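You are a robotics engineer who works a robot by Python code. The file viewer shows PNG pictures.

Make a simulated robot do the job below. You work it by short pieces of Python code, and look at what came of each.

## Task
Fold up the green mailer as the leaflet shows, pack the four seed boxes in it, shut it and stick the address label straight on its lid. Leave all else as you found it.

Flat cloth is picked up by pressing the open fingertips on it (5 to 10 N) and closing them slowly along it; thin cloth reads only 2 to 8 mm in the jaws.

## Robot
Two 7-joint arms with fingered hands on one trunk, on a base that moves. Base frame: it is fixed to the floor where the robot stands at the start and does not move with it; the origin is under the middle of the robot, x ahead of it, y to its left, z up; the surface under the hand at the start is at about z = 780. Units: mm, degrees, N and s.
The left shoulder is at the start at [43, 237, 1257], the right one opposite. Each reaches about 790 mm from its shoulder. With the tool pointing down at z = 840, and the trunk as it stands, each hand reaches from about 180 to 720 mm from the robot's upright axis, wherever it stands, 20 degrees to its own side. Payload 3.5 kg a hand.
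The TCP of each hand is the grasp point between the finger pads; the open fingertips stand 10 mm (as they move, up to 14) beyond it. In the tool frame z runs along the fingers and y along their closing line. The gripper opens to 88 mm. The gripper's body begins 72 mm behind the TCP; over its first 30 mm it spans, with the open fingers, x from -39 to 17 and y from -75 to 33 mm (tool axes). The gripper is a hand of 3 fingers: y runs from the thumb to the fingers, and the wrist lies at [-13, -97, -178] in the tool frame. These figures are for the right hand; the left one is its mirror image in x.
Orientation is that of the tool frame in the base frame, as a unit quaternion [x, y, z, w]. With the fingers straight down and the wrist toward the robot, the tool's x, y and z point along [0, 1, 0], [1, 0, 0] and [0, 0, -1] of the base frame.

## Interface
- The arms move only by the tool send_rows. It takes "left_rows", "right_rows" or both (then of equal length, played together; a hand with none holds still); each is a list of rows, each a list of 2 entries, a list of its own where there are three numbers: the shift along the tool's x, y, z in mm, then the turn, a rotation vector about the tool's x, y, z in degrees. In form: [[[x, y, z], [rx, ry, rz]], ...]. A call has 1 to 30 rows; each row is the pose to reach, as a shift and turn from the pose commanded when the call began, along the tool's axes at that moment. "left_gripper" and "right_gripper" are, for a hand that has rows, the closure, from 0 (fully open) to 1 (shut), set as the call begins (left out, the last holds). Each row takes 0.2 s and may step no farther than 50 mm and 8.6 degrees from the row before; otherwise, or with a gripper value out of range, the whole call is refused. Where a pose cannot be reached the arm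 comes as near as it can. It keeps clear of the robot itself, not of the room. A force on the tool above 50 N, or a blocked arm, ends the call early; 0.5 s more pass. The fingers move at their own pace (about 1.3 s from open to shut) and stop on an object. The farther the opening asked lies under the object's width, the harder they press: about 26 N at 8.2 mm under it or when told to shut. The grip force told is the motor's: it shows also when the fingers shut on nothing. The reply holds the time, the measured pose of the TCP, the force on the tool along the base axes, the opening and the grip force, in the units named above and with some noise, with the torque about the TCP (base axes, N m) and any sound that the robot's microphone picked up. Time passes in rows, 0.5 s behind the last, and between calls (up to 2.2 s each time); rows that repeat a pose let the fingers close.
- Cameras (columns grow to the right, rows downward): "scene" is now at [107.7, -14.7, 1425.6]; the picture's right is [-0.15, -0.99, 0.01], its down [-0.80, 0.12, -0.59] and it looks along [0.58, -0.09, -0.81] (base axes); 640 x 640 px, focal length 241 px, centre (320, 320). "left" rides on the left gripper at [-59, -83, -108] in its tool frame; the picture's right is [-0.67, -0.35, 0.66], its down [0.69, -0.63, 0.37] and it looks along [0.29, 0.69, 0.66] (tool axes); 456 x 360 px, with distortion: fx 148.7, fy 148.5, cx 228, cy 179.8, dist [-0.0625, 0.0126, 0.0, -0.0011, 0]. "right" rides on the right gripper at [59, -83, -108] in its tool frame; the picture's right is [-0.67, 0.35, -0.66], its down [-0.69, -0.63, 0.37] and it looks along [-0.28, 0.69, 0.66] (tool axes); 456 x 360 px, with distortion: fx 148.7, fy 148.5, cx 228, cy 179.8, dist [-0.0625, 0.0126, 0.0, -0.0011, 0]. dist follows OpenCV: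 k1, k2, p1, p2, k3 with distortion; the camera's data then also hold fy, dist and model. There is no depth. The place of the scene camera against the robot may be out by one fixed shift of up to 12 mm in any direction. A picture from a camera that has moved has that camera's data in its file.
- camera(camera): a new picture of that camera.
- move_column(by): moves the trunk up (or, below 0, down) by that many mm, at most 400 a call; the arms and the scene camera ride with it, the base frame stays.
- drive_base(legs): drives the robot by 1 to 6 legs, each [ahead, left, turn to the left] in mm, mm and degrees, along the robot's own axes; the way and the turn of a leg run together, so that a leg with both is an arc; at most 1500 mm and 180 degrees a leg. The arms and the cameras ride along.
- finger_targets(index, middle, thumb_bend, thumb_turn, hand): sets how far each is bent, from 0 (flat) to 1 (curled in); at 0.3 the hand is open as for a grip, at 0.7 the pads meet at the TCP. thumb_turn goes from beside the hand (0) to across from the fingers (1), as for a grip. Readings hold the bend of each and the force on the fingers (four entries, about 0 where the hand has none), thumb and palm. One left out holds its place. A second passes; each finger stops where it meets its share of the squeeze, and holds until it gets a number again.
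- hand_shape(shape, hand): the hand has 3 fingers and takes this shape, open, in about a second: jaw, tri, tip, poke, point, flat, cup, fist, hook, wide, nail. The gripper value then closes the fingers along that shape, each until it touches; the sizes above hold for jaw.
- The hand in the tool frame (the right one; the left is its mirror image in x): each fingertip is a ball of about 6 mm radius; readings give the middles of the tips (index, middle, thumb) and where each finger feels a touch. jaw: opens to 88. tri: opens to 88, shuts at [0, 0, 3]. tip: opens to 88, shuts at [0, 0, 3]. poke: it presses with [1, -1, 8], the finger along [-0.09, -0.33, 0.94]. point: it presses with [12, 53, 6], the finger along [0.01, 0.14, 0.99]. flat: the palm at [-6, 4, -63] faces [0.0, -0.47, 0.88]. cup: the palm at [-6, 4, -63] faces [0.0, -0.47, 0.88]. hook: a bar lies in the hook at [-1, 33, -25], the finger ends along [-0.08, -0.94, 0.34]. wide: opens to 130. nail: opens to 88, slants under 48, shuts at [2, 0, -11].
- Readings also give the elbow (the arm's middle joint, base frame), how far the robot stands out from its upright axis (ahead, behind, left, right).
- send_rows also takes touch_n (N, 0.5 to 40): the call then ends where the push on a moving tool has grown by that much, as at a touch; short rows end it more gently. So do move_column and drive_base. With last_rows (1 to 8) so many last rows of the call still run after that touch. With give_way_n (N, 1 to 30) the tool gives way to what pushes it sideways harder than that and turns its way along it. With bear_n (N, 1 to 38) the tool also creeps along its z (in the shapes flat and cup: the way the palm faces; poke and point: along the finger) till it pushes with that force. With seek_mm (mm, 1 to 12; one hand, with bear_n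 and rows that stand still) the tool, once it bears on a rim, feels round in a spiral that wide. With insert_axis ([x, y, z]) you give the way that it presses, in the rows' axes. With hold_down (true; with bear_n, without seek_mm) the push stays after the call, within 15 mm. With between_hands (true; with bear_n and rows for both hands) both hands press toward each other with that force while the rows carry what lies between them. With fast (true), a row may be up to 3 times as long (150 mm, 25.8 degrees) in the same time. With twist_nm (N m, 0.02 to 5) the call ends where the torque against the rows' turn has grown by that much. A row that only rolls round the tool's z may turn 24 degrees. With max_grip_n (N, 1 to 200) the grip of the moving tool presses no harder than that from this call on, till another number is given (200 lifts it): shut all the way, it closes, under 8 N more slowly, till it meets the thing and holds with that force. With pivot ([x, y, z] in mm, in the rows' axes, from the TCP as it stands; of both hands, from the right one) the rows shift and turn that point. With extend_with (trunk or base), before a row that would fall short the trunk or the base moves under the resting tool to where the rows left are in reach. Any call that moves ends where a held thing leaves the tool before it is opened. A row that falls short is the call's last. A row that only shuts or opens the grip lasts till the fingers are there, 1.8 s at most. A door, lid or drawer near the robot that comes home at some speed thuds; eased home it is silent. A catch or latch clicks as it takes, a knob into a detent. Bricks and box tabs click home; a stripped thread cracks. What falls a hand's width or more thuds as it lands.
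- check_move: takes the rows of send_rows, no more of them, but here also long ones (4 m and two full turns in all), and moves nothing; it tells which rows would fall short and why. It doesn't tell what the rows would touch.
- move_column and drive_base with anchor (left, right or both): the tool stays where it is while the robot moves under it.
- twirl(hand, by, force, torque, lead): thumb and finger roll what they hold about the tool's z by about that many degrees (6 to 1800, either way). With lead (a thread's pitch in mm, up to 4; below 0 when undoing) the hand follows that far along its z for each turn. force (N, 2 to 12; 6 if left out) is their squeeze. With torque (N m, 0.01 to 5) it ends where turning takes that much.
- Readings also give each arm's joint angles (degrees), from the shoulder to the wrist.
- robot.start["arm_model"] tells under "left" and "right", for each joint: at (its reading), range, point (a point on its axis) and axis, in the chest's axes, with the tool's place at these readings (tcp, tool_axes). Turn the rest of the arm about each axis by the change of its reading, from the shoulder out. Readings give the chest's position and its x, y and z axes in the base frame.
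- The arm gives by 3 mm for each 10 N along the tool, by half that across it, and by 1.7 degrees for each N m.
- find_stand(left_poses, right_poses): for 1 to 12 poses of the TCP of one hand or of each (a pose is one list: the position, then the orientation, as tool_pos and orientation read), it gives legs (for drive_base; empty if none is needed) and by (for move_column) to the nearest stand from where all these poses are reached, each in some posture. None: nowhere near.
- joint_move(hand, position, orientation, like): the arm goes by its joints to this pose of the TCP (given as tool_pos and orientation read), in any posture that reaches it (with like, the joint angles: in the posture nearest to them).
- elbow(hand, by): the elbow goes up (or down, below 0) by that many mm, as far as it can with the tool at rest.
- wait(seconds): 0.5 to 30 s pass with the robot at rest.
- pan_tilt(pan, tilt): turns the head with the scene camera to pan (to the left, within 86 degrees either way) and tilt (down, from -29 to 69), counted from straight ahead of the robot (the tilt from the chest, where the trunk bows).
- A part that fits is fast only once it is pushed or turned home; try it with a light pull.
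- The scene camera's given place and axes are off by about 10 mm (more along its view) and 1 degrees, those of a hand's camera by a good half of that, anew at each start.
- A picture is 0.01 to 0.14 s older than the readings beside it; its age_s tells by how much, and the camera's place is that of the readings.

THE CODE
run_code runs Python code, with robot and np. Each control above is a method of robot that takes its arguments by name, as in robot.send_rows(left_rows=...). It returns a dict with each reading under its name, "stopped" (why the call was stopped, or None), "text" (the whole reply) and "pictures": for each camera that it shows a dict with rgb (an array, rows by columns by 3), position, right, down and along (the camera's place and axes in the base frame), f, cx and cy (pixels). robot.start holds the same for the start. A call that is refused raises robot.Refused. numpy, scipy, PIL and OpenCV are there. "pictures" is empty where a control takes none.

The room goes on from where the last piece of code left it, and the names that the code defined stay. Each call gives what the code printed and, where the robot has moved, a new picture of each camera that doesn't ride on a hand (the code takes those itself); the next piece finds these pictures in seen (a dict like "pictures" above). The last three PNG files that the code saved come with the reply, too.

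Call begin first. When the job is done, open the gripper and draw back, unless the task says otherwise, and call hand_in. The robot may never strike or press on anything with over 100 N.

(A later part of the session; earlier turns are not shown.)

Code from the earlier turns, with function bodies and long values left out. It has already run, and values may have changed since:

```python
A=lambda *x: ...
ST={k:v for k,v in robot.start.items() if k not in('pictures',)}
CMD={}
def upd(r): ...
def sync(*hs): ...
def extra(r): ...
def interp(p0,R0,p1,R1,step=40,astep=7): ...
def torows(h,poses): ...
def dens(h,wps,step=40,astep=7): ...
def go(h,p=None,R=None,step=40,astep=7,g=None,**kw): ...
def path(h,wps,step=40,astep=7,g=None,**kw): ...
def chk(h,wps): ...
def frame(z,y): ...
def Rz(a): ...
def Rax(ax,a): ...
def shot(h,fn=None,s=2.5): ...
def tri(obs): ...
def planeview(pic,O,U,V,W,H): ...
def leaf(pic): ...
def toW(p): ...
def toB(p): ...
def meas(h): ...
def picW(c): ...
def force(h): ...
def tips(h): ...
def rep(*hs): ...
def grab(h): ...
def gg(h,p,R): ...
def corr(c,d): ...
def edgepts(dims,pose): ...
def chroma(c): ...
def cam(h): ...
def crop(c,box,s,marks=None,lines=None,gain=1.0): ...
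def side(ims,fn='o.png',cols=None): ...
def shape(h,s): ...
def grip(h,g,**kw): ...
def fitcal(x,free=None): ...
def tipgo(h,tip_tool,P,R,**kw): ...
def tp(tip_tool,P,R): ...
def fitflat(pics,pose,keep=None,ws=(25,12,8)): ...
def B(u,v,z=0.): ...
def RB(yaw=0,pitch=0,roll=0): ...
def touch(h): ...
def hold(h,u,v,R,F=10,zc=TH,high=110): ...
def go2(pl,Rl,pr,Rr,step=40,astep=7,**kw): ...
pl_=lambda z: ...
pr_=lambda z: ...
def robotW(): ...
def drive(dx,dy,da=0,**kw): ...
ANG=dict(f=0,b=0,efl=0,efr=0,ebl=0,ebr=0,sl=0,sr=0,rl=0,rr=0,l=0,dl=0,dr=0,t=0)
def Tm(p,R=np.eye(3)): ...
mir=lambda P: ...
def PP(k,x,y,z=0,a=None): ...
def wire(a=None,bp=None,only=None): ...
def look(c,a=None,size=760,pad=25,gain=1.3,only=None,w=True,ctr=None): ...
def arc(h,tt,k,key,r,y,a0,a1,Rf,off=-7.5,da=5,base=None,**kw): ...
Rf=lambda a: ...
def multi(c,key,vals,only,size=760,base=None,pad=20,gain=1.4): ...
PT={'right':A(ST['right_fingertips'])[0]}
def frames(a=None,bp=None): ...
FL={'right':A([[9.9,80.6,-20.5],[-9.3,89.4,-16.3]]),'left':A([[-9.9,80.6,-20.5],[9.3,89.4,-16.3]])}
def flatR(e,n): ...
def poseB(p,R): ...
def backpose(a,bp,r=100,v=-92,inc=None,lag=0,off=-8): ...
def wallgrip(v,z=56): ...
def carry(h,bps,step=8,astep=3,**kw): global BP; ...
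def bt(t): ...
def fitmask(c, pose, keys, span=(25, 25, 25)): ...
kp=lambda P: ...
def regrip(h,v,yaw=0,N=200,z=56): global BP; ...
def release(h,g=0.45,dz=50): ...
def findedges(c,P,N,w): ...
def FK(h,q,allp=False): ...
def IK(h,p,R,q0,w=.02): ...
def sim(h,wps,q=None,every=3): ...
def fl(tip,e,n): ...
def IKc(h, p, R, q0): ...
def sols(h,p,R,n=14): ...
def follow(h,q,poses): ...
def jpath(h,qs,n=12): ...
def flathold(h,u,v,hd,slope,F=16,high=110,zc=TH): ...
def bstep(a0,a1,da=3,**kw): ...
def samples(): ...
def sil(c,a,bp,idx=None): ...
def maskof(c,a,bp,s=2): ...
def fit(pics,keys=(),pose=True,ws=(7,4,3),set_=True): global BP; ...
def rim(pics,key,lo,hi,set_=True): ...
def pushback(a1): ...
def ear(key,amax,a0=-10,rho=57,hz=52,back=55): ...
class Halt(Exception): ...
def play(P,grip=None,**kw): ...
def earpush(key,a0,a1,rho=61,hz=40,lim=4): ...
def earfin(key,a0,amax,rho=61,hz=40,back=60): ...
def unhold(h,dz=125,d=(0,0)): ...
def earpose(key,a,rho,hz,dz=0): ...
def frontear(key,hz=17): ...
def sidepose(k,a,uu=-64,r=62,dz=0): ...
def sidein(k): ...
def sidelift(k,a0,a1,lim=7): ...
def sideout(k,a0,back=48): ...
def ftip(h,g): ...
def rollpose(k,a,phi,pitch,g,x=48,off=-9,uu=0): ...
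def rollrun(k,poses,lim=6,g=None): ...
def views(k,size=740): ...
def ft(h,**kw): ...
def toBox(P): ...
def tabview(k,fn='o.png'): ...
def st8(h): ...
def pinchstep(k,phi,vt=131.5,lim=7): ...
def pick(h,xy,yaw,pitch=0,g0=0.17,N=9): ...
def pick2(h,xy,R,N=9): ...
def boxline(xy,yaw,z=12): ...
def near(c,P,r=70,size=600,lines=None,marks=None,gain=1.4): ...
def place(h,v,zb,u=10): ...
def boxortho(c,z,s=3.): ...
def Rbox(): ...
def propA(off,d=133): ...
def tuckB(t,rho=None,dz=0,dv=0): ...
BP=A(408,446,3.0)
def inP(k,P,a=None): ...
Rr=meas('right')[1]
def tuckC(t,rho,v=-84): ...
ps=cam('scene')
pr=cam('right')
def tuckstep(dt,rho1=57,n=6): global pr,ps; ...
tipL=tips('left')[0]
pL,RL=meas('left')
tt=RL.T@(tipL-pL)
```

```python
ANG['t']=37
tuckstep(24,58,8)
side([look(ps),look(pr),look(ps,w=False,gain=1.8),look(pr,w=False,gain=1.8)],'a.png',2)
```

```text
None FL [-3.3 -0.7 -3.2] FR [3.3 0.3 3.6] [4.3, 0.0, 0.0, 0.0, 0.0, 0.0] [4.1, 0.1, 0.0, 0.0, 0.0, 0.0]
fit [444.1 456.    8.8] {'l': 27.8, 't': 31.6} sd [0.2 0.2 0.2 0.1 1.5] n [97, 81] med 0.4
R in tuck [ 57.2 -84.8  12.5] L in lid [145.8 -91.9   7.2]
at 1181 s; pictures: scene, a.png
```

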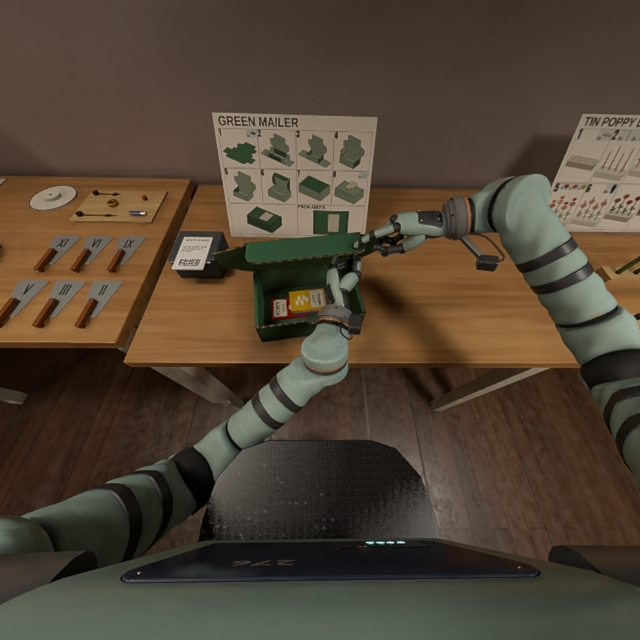

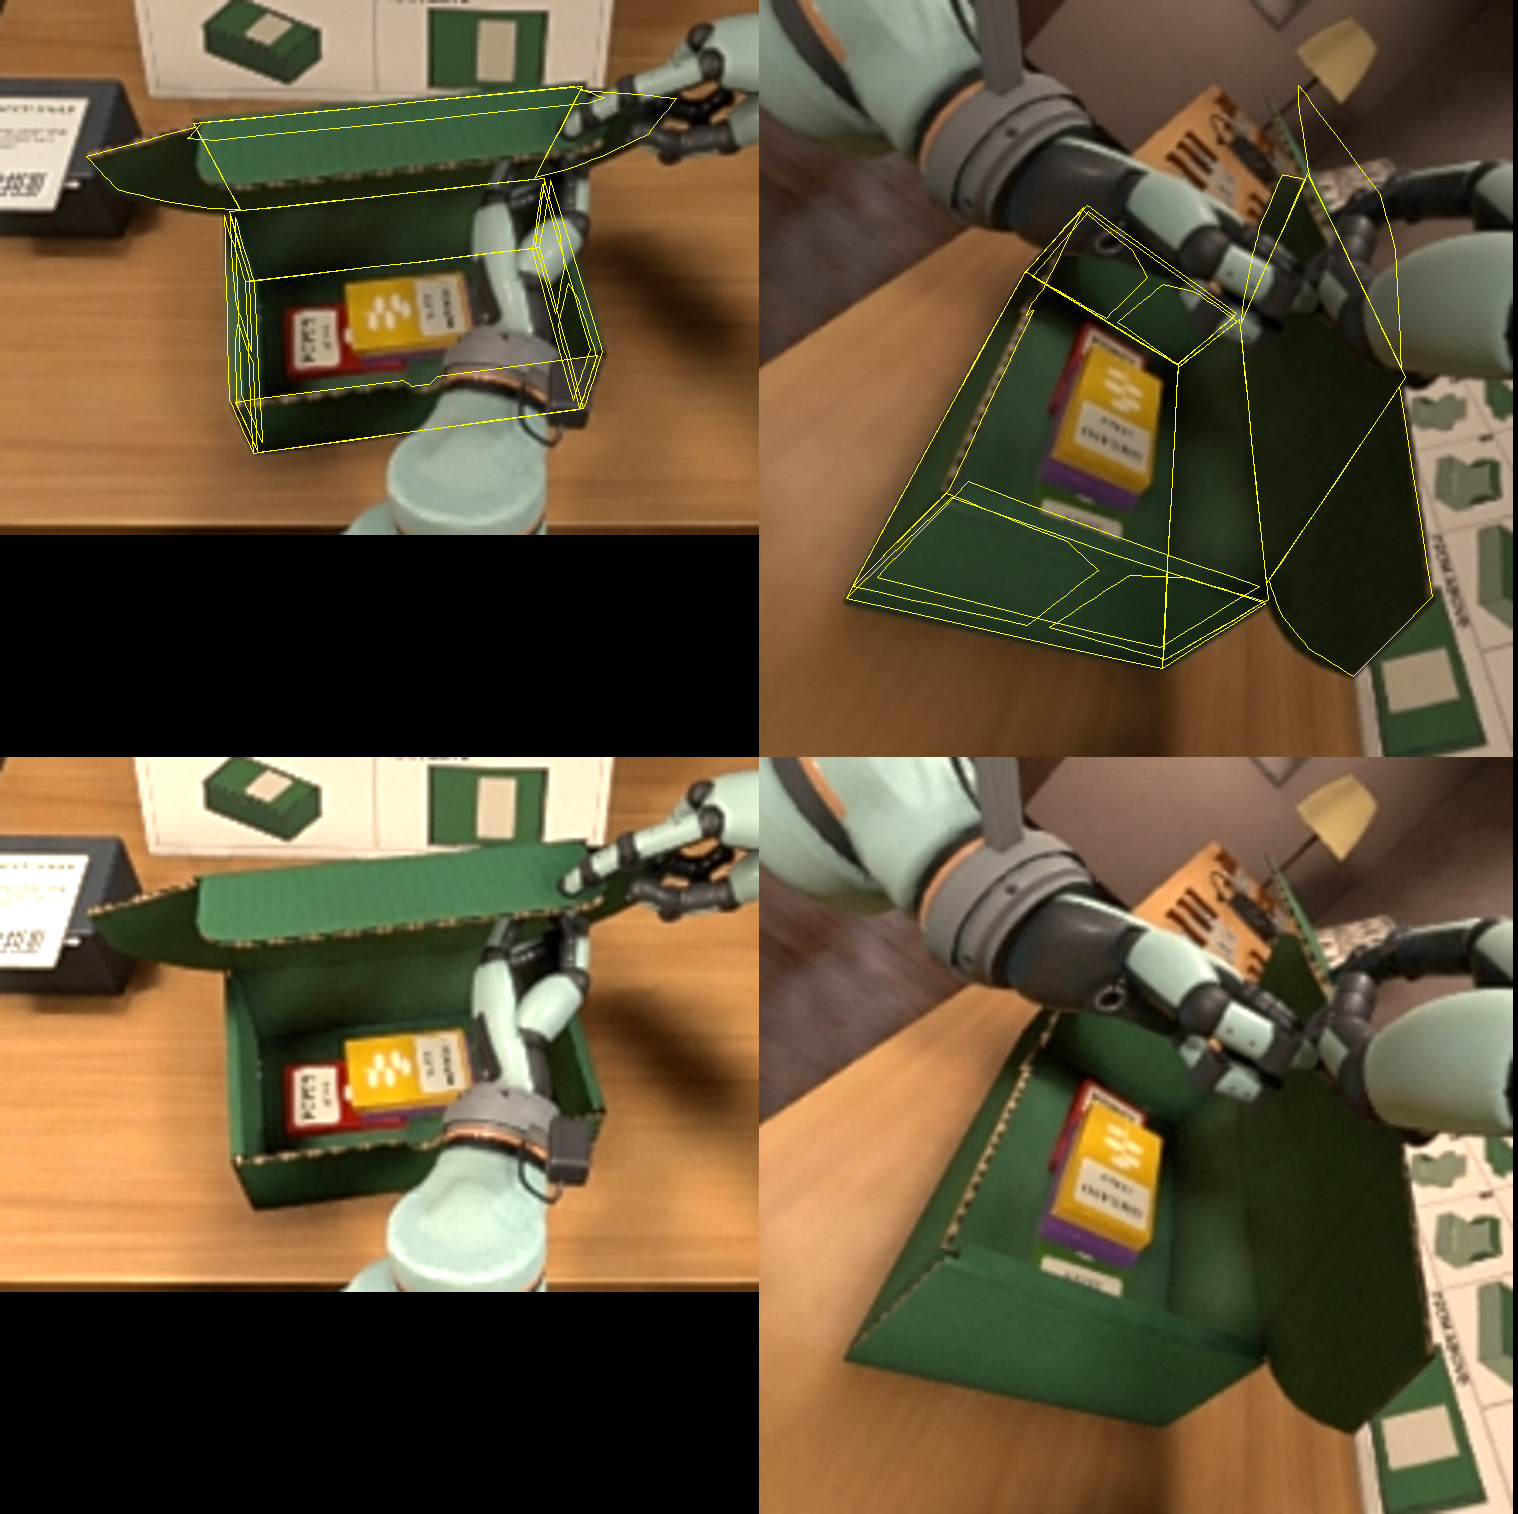

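```python
def tfromtip():
    q=inP('t',tips('right')[0],{'t':0}); r=np.hypot(q[0],q[2]); return np.degrees(np.arctan2(q[2],q[0])+np.arcsin(9/r))
print(tfromtip()); rim([ps],'t',30,80)
ANG['t']=tfromtip()
def tuckstep(dt,rho1=57,n=6,dprop=(0,0),dl=0):
    global ps,pr
    q=inP('t',tips('right')[0]); t0=ANG['t']; l0=ANG['l']
    base=tp(PT['right'],PP('t',q[0],q[1],q[2],{'t':t0}),Rr)[0]
    off=CMD['right'][0]-base
    W=[(tp(PT['right'],PP('t',q[0]+(rho1-q[0])*k/n,q[1],q[2],{'t':t0+dt*k/n,'l':l0+dl*k/n}),Rr)[0]+off,Rr) for k in range(1,n+1)]
    Fl=frames()['l']; dL=Fl[:3,0]*dprop[0]+Fl[:3,2]*dprop[1]
    WL=[(CMD['left'][0]+dL*k/n,CMD['left'][1]) for k in range(1,n+1)]
    r=play({'right':W,'left':WL},touch_n=8)
    print(r['stopped'],'FL',force('left').round(1),'FR',force('right').round(1),ST['left_finger forces'],ST['right_finger forces'])
    ps=cam('scene'); pr=cam('right')
    ANG['t']=t0+dt; ANG['l']=l0+dl; fit([ps,pr],['l'],ws=(8,5,3)); print('t from tip',tfromtip()); rim([ps],'t',t0-5,t0+dt+15,False); ANG['t']=tfromtip()
    print('R in tuck',inP('t',tips('right')[0]).round(1),'L in lid',inP('l',tips('left')[0]).round(1))
    side([look(ps),look(pr),look(ps,w=False,gain=1.8),look(pr,w=False,gain=1.8)],'a.png',2)
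tuckstep(22,57,8,(-18,0))
```

```text
52.80145466780772
rim t 54.0 [(54.0, 0.064)]
None FL [-1.4 -0.5 -0.4] FR [-0.1 -0.7  2.5] [1.4, 0.0, 0.0, 0.0, 0.0, 0.0] [3.3, 0.0, 0.1, 0.0, 0.1, 0.1]
fit [453.1 459.   12.3] {'l': 32.0} sd [0.2 0.2 0.2 0.2] n [63, 86] med 0.32
t from tip 66.71431425643551
rim t 73.30145466780772 [(73.30145466780772, 0.033)]
R in tuck [ 64.  -83.9  -9. ] L in lid [136.  -95.2   8.9]
at 1184 s; pictures: scene, a.png
```

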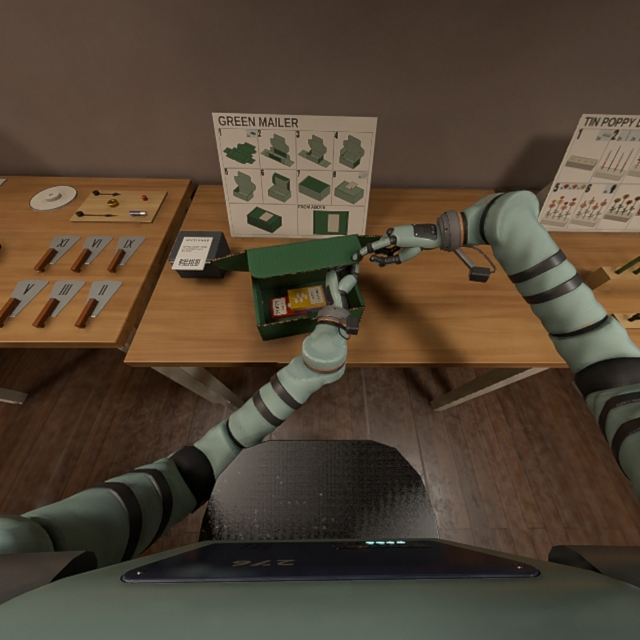

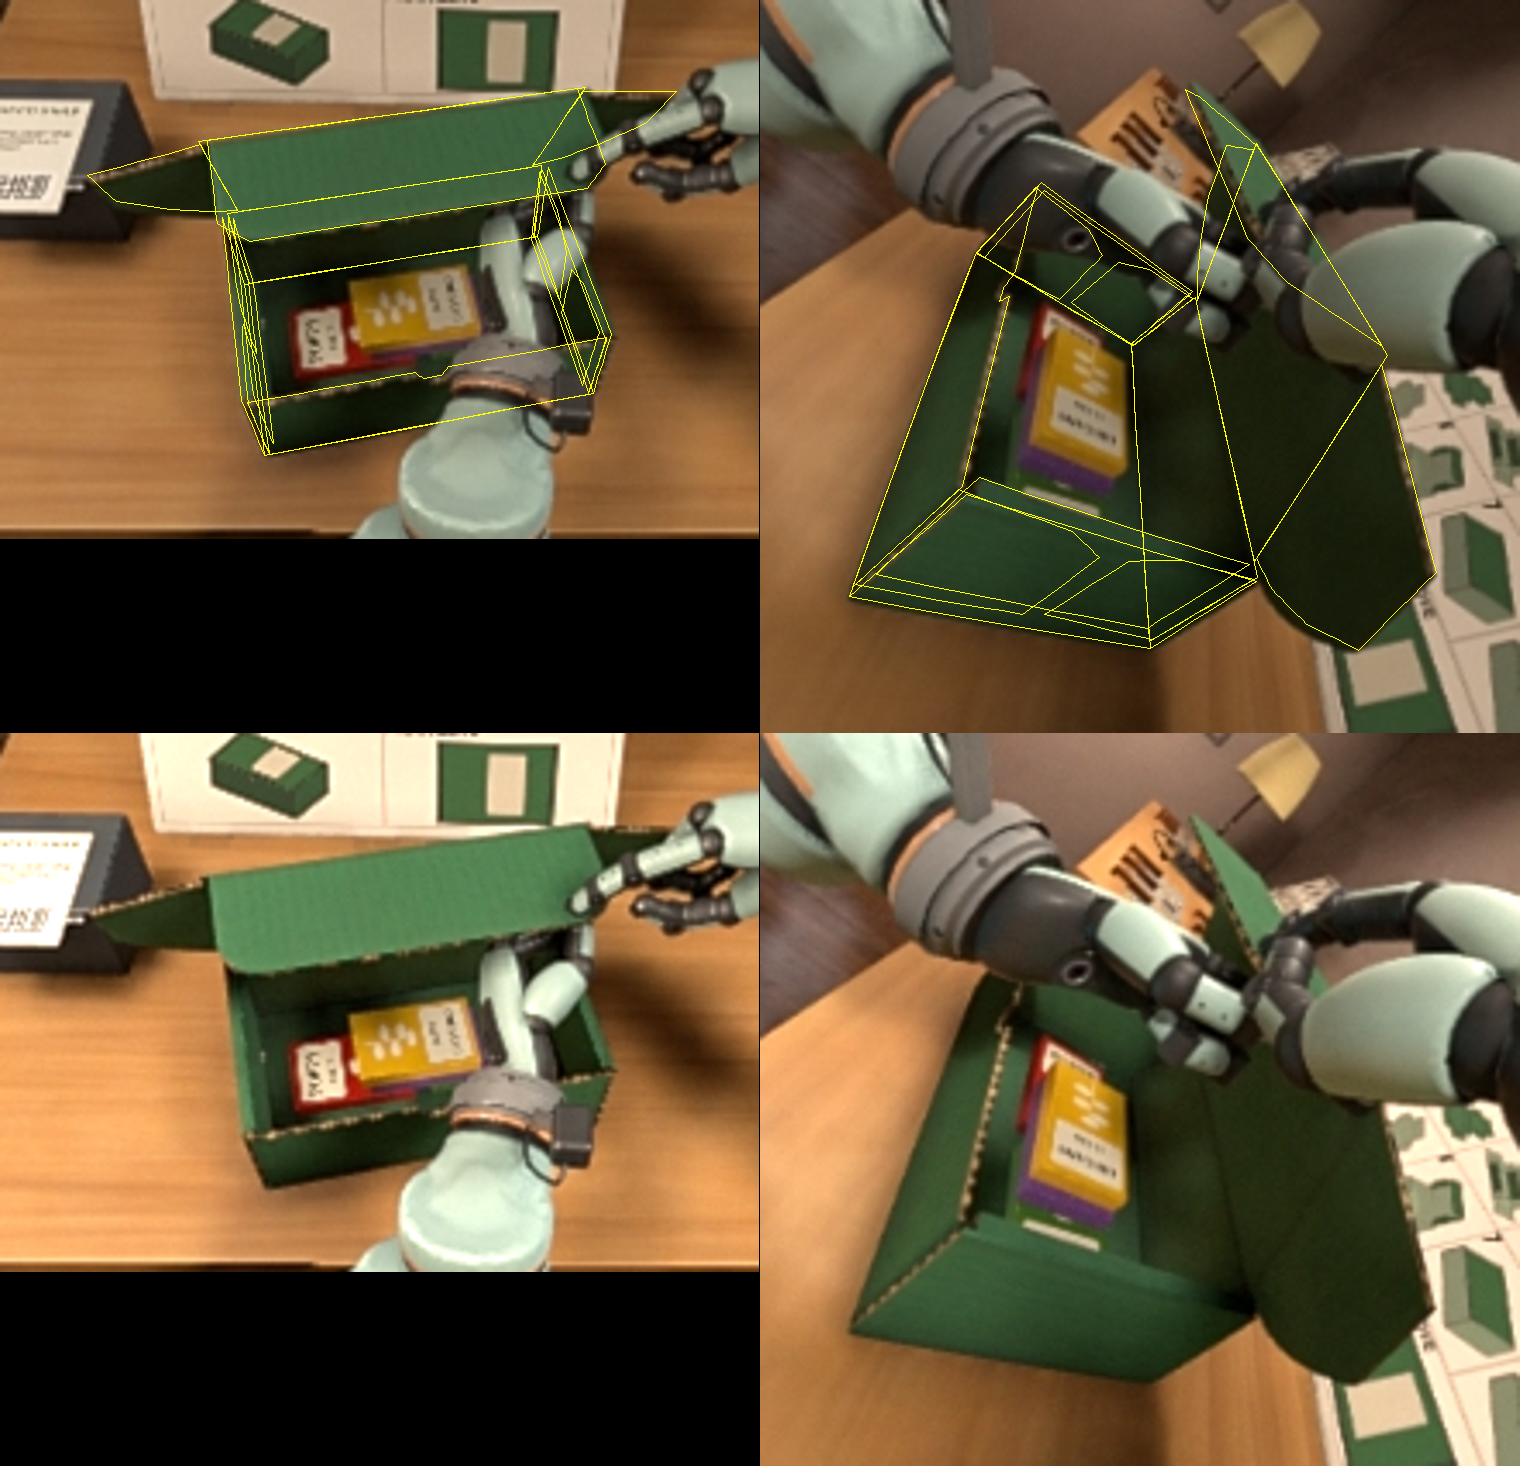

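```python
W=[tp(PT['right'],PP('t',60,-84,-9,{'t':t,'l':l}),Rr) for t,l in zip(np.linspace(62,22,9),np.linspace(30,2,9))]
p=W[-1][0]
play({'right':W+[(p+A(0,0,20),Rr),(p+A(0,-30,35),Rr),(p+A(0,-70,40),Rr)]})
pL,RL=CMD['left']
path('left',[(pL+A(-60,10,0),RL)],step=20)
rep()
ps=cam('scene'); pr=cam('right')
ANG.update(l=6,t=36); fit([ps,pr],['l','t'],ws=(10,7,4,3)); rim([ps],'t',15,60,False)
side([look(ps),look(pr)],'a.png',2)
```

```text
t=1188.2 stopped=None
 left p=[381.7 346.6 958.5] z=[ 0.6  -0.8   0.11] y=[0.78 0.61 0.13] F=[-0.1 -0.7 -0.3] gap=80.7 grip=0.0 ff=[0.0, 0.2, 0.0, 0.1, 0.0, 0.1] J=[11, 1, -49, 110, -66, -43, 168]
    tips=[[420.4, 378.8, 977.2], [349.9, 380.9, 944.8], [386.0, 380.9, 974.5]]
 right p=[ 550.6  273.5 1081.3] z=[ 0.04  0.5  -0.86] y=[0.06 0.86 0.5 ] F=[-0.4  0.1 -0.4] gap=80.9 grip=0.3 ff=[0.0, 0.1, 0.0, 0.0, 0.1, 0.0] J=[72, 43, -22, 59, 146, -100, -30]
    tips=[[542.2, 319.7, 1108.0], [556.1, 243.4, 1120.1], [536.2, 284.8, 1113.9]]
fit [453.6 459.   12.9] {'l': 29.1, 't': -23.2} sd [0.3 0.2 0.2 0.2 1.8] n [102, 122] med 0.48
rim t 32.5 [(32.5, 0.001)]
at 1188 s; pictures: scene, a.png
```

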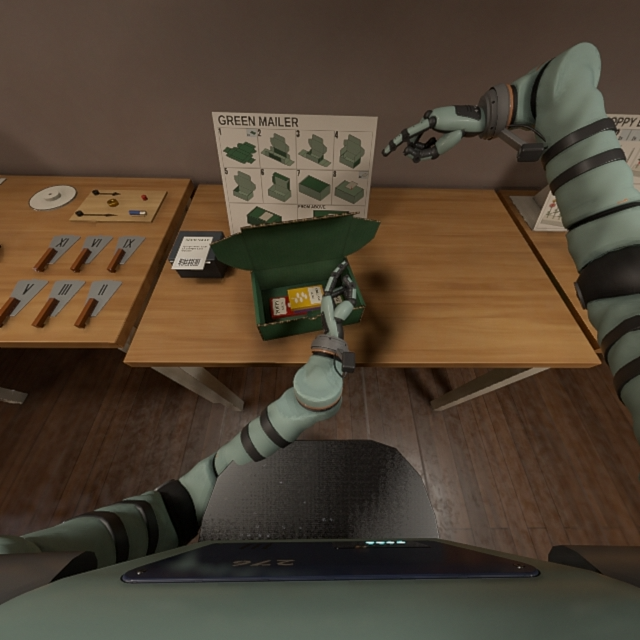

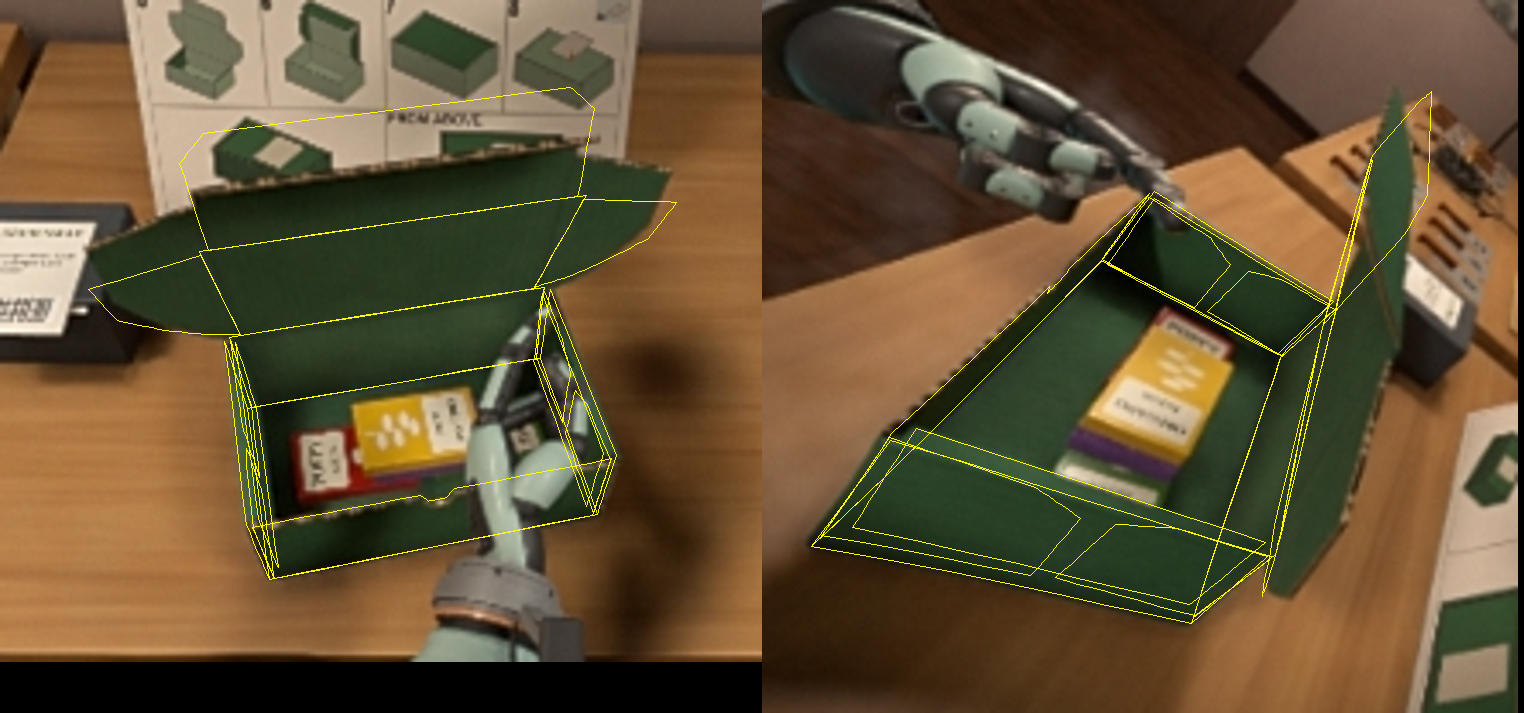

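```python
ANG.update(l=13,t=36); fit([ps,pr],['l','t'],ws=(7,4,3)); rim([ps],'t',15,60,False)
side([look(ps),look(pr)],'a.png',2)
```

```text
fit [453.5 459.   12.6] {'l': 17.4, 't': 34.7} sd [0.3 0.2 0.2 0.2 0.6] n [103, 141] med 0.39
rim t 38.0 [(38.0, 0.057)]
at 1188 s; pictures: a.png
```

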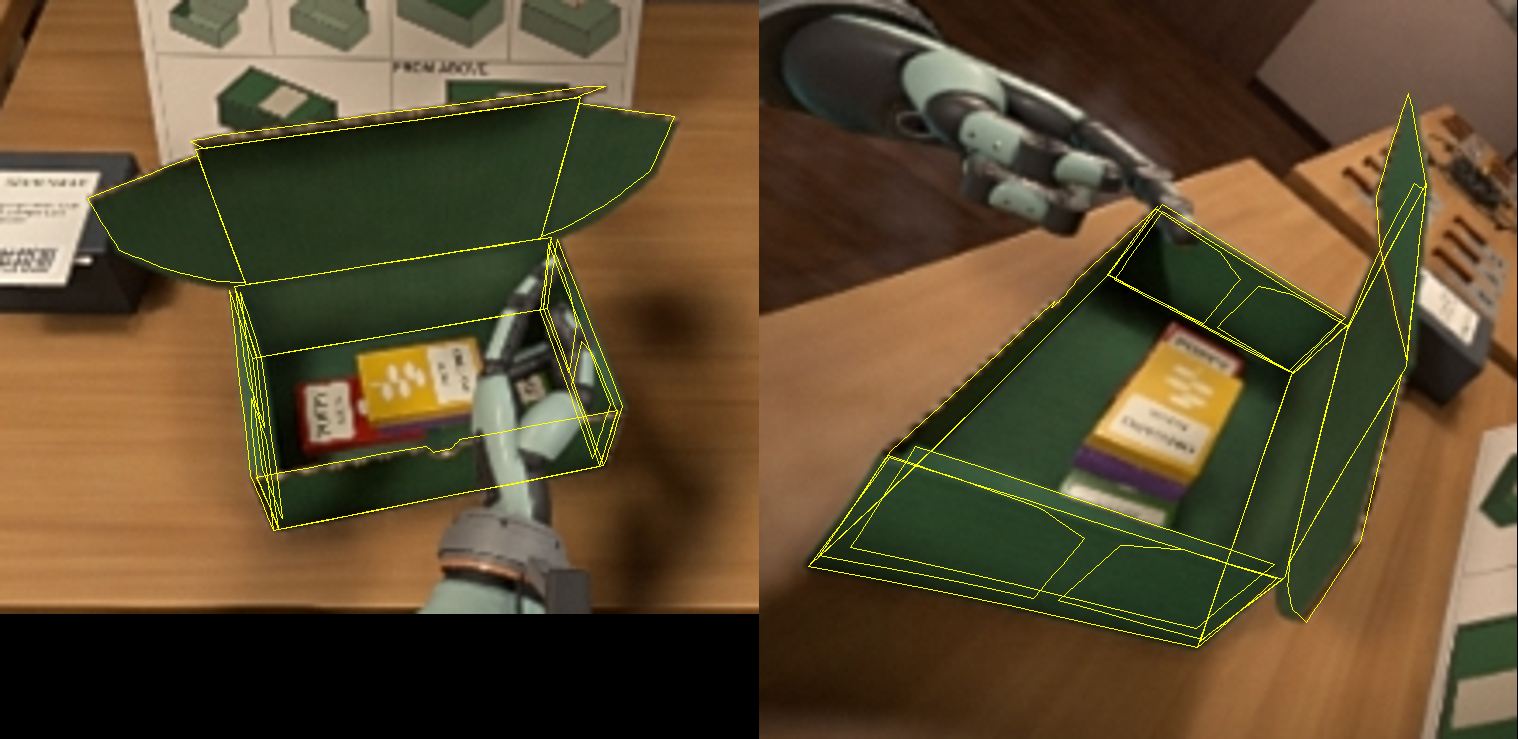

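```python
ANG['t']=36
pL,RL=CMD['left']
tgt=(wallgrip(50,56)+A(0,0,75),RB(0))
print(tgt[0])
mid=(A(350,450,975),slerp(RL,RB(0),.5) if 'slerp' in globals() else None)
from scipy.spatial.transform import Rotation as Ro, Slerp
def sl(Ra_,Rb_,s): return Slerp([0,1],Ro.from_matrix([Ra_,Rb_]))(s).as_matrix()
mid=(A(355,450,965),sl(RL,RB(0),.5))
chk('left',[(pL+A(-20,30,5),RL),mid,tgt])
```

```text
[365.09841148 490.39309685 911.26574923]
every row is in reach
left fingertips at the last pose, as now bent (base frame): [[450.0, 5.0, 910.0], [390.0, 16.0, 958.0], [425.0, -2.0, 933.0]]
at 1188 s; pictures: scene
```

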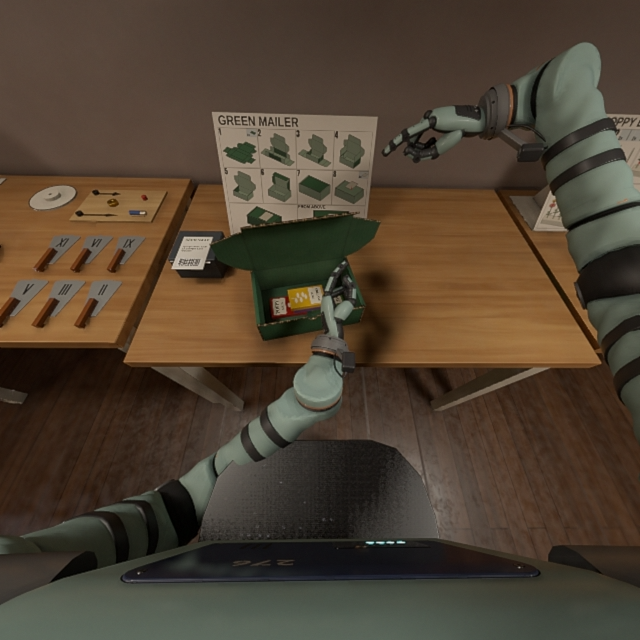

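```python
path('left',[(pL+A(-20,30,5),RL),mid,tgt],step=30)
shape('left','jaw'); grip('left',0.45)
rep('left')
ps=cam('scene'); pl=cam('left')
fit([ps,pl],['l','t'],ws=(5,3))
side([look(ps),look(pl)],'a.png',2)
```

```text
t=1194.1 stopped=None
 left p=[365.3 490.7 910.4] z=[-0. -0. -1.] y=[ 0.98  0.22 -0.  ] F=[-0.4 -1.  -1.3] gap=47.4 grip=0.0 ff=[0.0, 0.1, 0.0, 0.0, 0.0, 0.0] J=[30, -4, -28, 125, 51, -164, 109]
    tips=[[395.7, 492.1, 905.8], [393.0, 506.0, 907.8], [337.0, 484.4, 908.3]]
fit [453.7 459.4  12. ] {'l': 19.4, 't': 33.0} sd [ 0.2  0.2  0.1  0.4 23.3] n [82, 77] med 0.35
at 1194 s; pictures: scene, a.png
```

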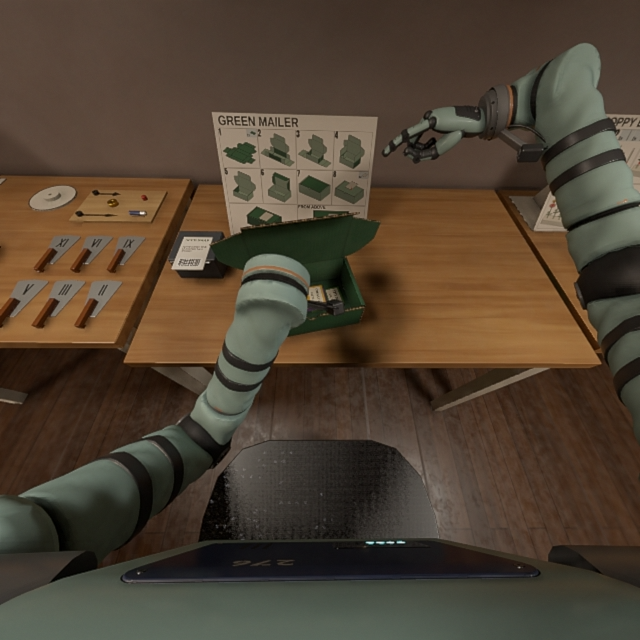

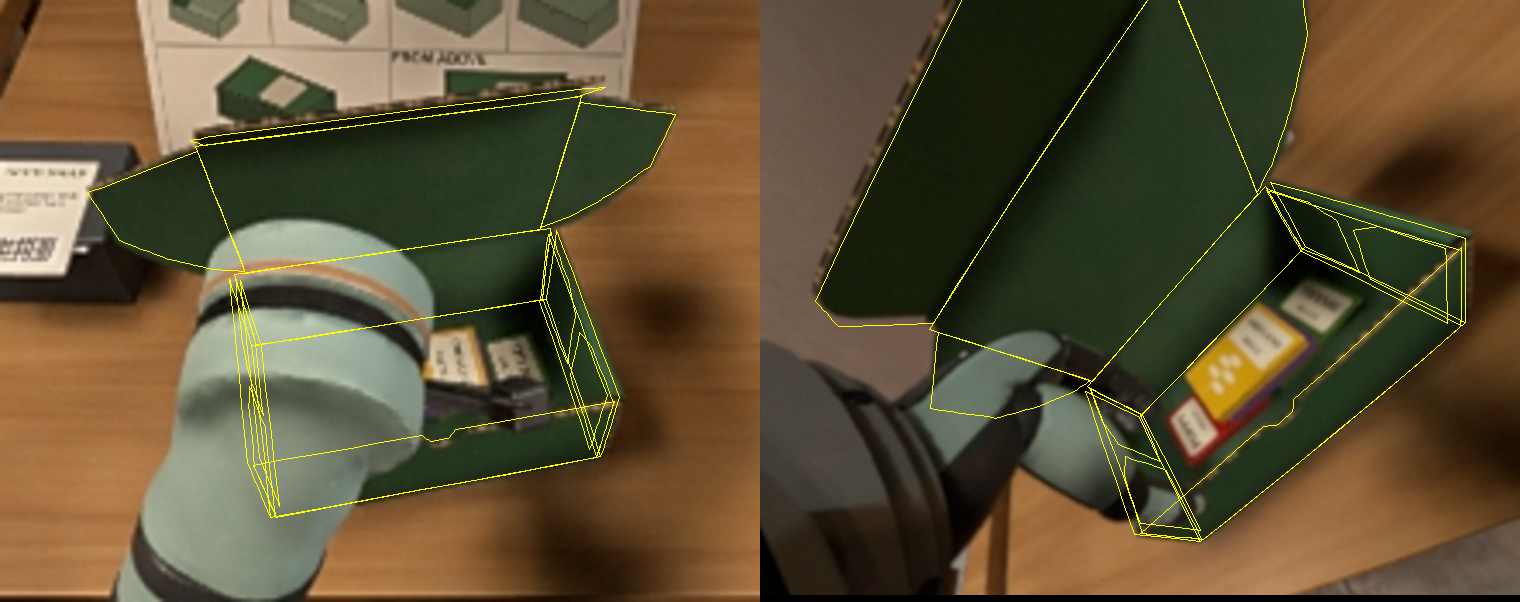

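```python
ANG['t']=35
regrip('left',50,z=58); rep('left')
carry('left',[(420,440,0)],step=6,astep=1.5)
rep('left')
release('left',0.45,70)
ps=cam('scene'); pl=cam('left')
fit([ps,pl],['l'],ws=(8,5,3))
side([look(ps),look(pl)],'a.png',2)
```

```text
t=1199.8 stopped=None
 left p=[365.4 492.6 838.7] z=[-0.    0.01 -1.  ] y=[ 0.98  0.21 -0.  ] F=[-0.4 -0.1 -0.4] gap=0.0 grip=26.3 ff=[18.5, 8.2, 0.0, 0.0, 26.3, 0.1] J=[30, 13, -40, 121, 46, -141, 112]
    tips=[[367.9, 488.5, 835.7], [365.6, 500.9, 835.8], [358.1, 491.0, 836.5]]
t=1202.0 stopped=None
 left p=[339.3 492.4 837.5] z=[ 0.01  0.01 -1.  ] y=[1.   0.   0.01] F=[0.3 0.6 0.1] gap=0.0 grip=26.2 ff=[20.2, 7.6, 0.1, 0.0, 26.7, 0.0] J=[30, 20, -44, 128, 48, -134, 104]
    tips=[[340.9, 487.8, 834.5], [340.0, 499.3, 834.7], [331.5, 490.6, 834.6]]
fit [422.3 452.5   8.8] {'l': 17.7} sd [0.2 0.2 0.2 0.3] n [71, 72] med 0.34
at 1206 s; pictures: scene, a.png
```

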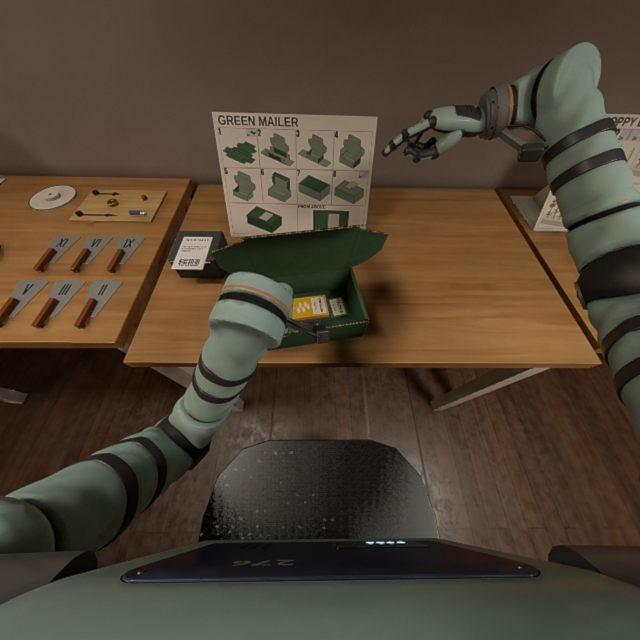

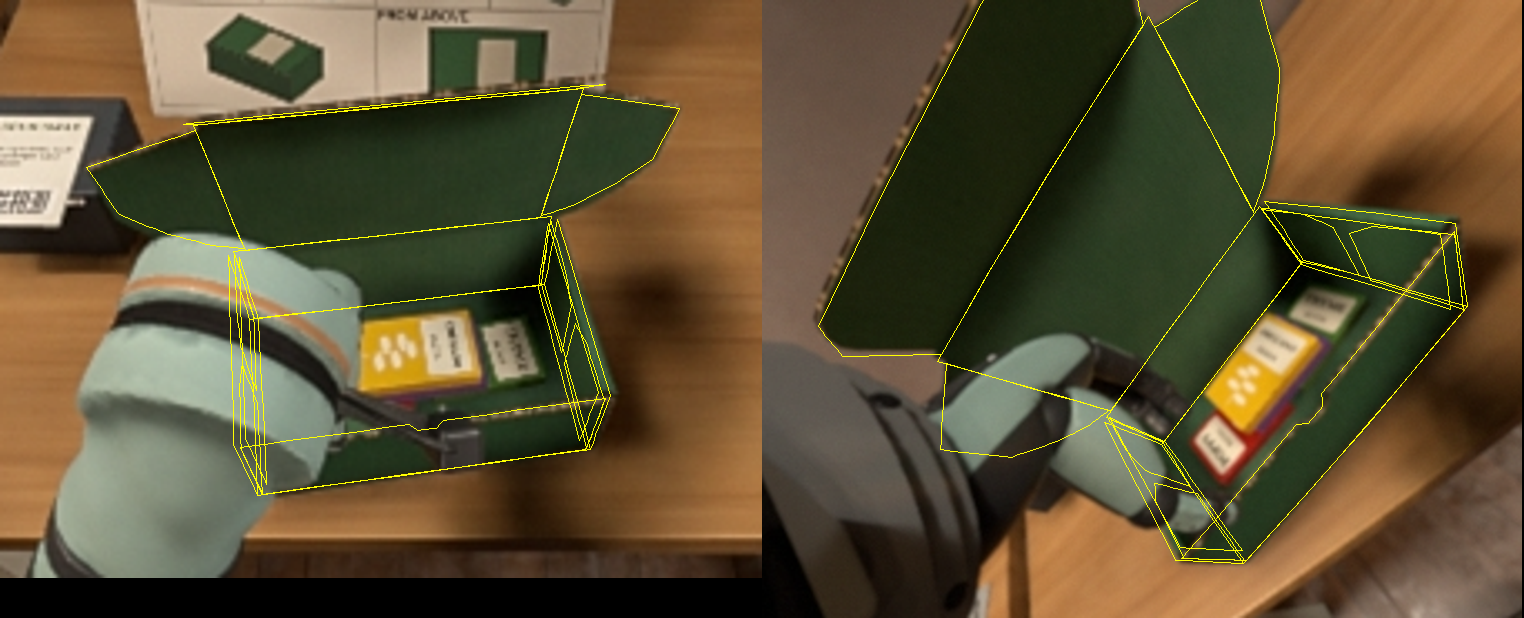

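```python
go('left',wallgrip(-55,128),RB(0),step=25)
regrip('left',-55,z=58)
b=BP.copy()
carry('left',[(412,442,-3)],step=5,astep=1.5)
release('left',0.45,70)
BP=A(412,445,0)
ps=cam('scene'); pl=cam('left')
fit([ps,pl],['l'],ws=(10,7,5,3))
side([look(ps),look(pl)],'a.png',2)
```

```text
fit [406.7 444.2   0.5] {'l': 18.2} sd [0.2 0.3 0.2 0.1] n [42, 104] med 0.62
at 1219 s; pictures: scene, a.png
```

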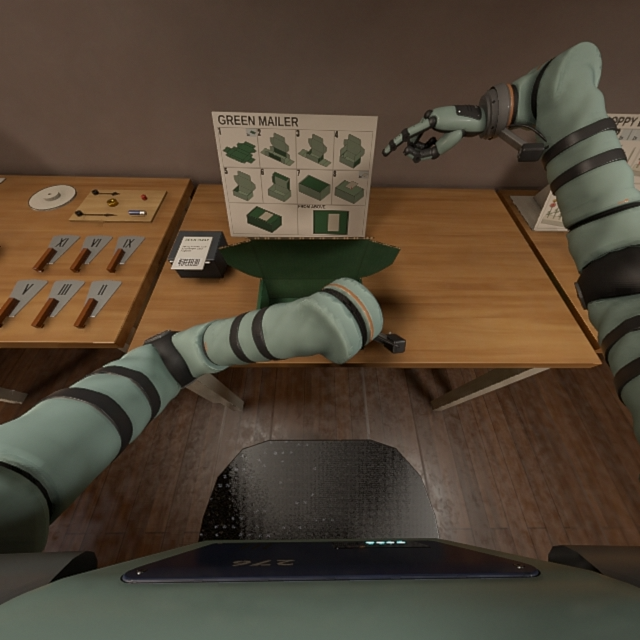

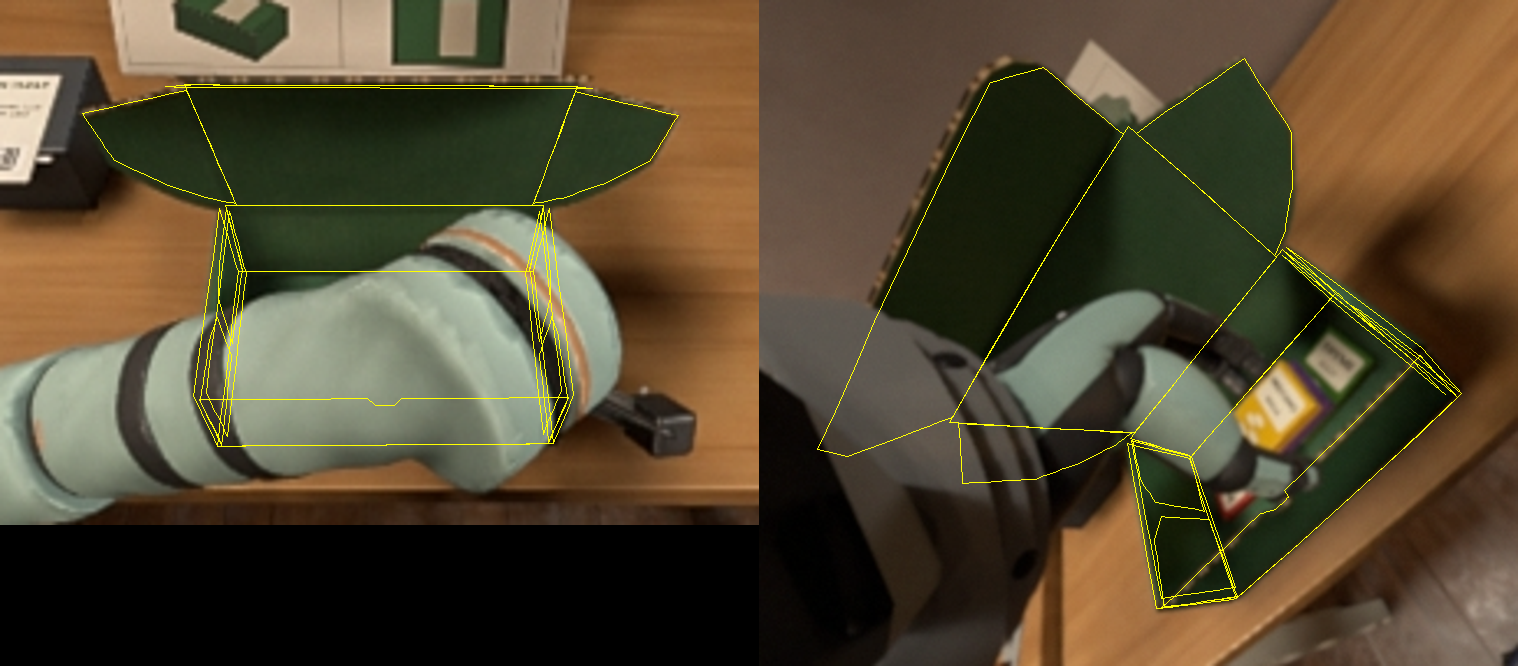

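```python
def flatpose(h,u,v,z,hd,slope):
    e=Rz(BP[2]+hd)@A(np.cos(np.radians(slope)),0,-np.sin(np.radians(slope)))
    R=flatR(e,[0,0,-1]); T=FL[h]
    best=min(np.arange(-30,30.1,.5),key=lambda a:abs((Rax(e,a)@R@(T[1]-T[0]))[2]))
    R=Rax(e,best)@R
    return tp(T.mean(0),B(u,v,z),R),best
for hd in(-15,-35):
    (p,R),b=flatpose('left',5,10,110,hd,40); (p2,R2),_=flatpose('left',5,10,48,hd,40)
    print(hd,b,'wrist',toBox(p2+R@A(13,-97,-178)).round(),'ring',toBox(p2+R@A(13,-75,-88)).round(),'cam',toBox(p2+R@A(-58,-84,-107)).round(),'thumb',toBox(p2+R@A(-41,20,-50)).round())
    chk('left',[(p,R),(p2,R2)])
def dustP(h,phi,rho=54,d=68,l=None,off=0,yaw=None,pitch=45):
    s=1 if h=='right' else -1; k='dr' if h=='right' else 'dl'
    yaw=np.interp(phi,[0,135],[98,82]) if yaw is None else yaw
    a={k:phi}; 
    if l is not None: a['l']=l
    return tp(PT[h],PP(k,rho,s*d,-9-off,a),RB(s*yaw,pitch))
W=[dustP('right',0,rho=130,off=25),dustP('right',0,off=20),dustP('right',45),dustP('right',90),dustP('right',138)]
print([toBox(w[0]).round() for w in W])
chk('right',W)
```

```text
-15 24.0 wrist [-137.   38.  242.] ring [-124.   63.  154.] cam [-165.    2.  152.] thumb [-70.  -7.  80.]
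every row is in reach
left fingertips at the last pose, as now bent (base frame): [[391.0, 0.0, 821.0], [399.0, 11.0, 825.0], [342.0, 33.0, 837.0]]
-35 24.0 wrist [-119.   85.  242.] ring [-98. 104. 154.] cam [-158.   60.  152.] thumb [-71.  19.  80.]
every row is in reach
left fingertips at the last pose, as now bent (base frame): [[405.0, 15.0, 821.0], [416.0, 23.0, 825.0], [370.0, 63.0, 837.0]]
[array([ 114., -275.,  116.]), array([ 110., -199.,  115.]), array([  47., -191.,  100.]), array([  23., -156.,   94.]), array([  30., -114.,   97.])]
right hand would fall short: row 1, 2 (row 1: the arm is stretched; short by 50.0 mm and 5.0 degrees; another posture of the arm reaches the last pose; with extend_with the robot looks for a place from which the rows are in reach)
right fingertips at the last pose, as now bent (base frame): [[455.0, -114.0, 915.0], [460.0, -192.0, 908.0], [445.0, -148.0, 913.0]]
at 1219 s; pictures: scene
```

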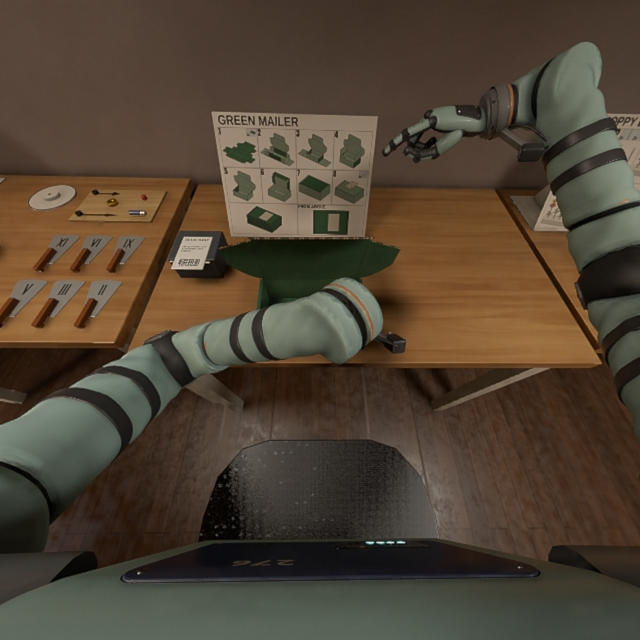

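```python
go('left',wallgrip(10,140)+A(-30,0,0),RB(0),step=25)
shape('left','flat'); print(ST['left_fingertips'],FL['left'])
def dustP(h,phi,rho=54,d=68,l=None,off=0,yaw=None,pitch=45):
    s=1 if h=='right' else -1; k='dr' if h=='right' else 'dl'
    yaw=np.interp(phi,[0,135],[90,82]) if yaw is None else yaw
    a={k:phi}; 
    if l is not None: a['l']=l
    return tp(PT[h],PP(k,rho,s*d,-9-off,a),RB(s*yaw,pitch))
W=[dustP('right',0,d=140,off=35),dustP('right',0,off=15),dustP('right',45),dustP('right',90),dustP('right',138)]
chk('right',W)
def flatpose(h,u,v,z,hd,slope,roll=0):
    e=Rz(BP[2]+hd)@A(np.cos(np.radians(slope)),0,-np.sin(np.radians(slope)))
    R=Rax(e,roll)@flatR(e,[0,0,-1]); T=FL[h]
    return tp(T.mean(0),B(u,v,z),R)
TT=A(ST['left_fingertips'])
for hd,sl_,ro in[(-20,40,0),(-20,45,0),(-20,50,10),(-20,50,20)]:
    p,R=flatpose('left',5,10,48,hd,sl_,ro)
    print(hd,sl_,ro,[toBox(p+R@t).round().tolist() for t in TT],'wrist',toBox(p+R@A(13,-97,-178)).round(),'ring',toBox(p+R@A(13,-75,-88)).round(),'thumbbase',toBox(p+R@A(-10,-44,-70)).round())
ps=cam('scene'); pr=cam('right'); side([look(ps,pad=60),look(pr,pad=80)],'a.png')
```

```text
[[-9.7, 78.6, -17.4], [9.4, 86.3, -11.5], [-39.8, 43.9, -38.2]] [[ -9.9  80.6 -20.5]
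 [  9.3  89.4 -16.3]]
every row is in reach
right fingertips at the last pose, as now bent (base frame): [[455.0, -114.0, 915.0], [460.0, -192.0, 908.0], [445.0, -148.0, 913.0]]
-20 40 0 [[-4.0, 3.0, 48.0], [8.0, 19.0, 41.0], [-42.0, -15.0, 76.0]] wrist [-127.   72.  242.] ring [-124.   71.  149.] thumbbase [-107.   40.  125.]
-20 45 0 [[-4.0, 3.0, 49.0], [8.0, 19.0, 41.0], [-40.0, -16.0, 79.0]] wrist [-111.   66.  254.] ring [-115.   68.  161.] thumbbase [-100.   38.  135.]
-20 50 10 [[-5.0, 5.0, 48.0], [9.0, 20.0, 42.0], [-42.0, -14.0, 77.0]] wrist [-95.  50. 265.] ring [-103.   66.  174.] thumbbase [-93.  38. 143.]
-20 50 20 [[-6.0, 6.0, 48.0], [10.0, 20.0, 43.0], [-46.0, -10.0, 73.0]] wrist [-99.  41. 265.] ring [-100.   67.  176.] thumbbase [-92.  41. 142.]
at 1222 s; pictures: scene, a.png
```

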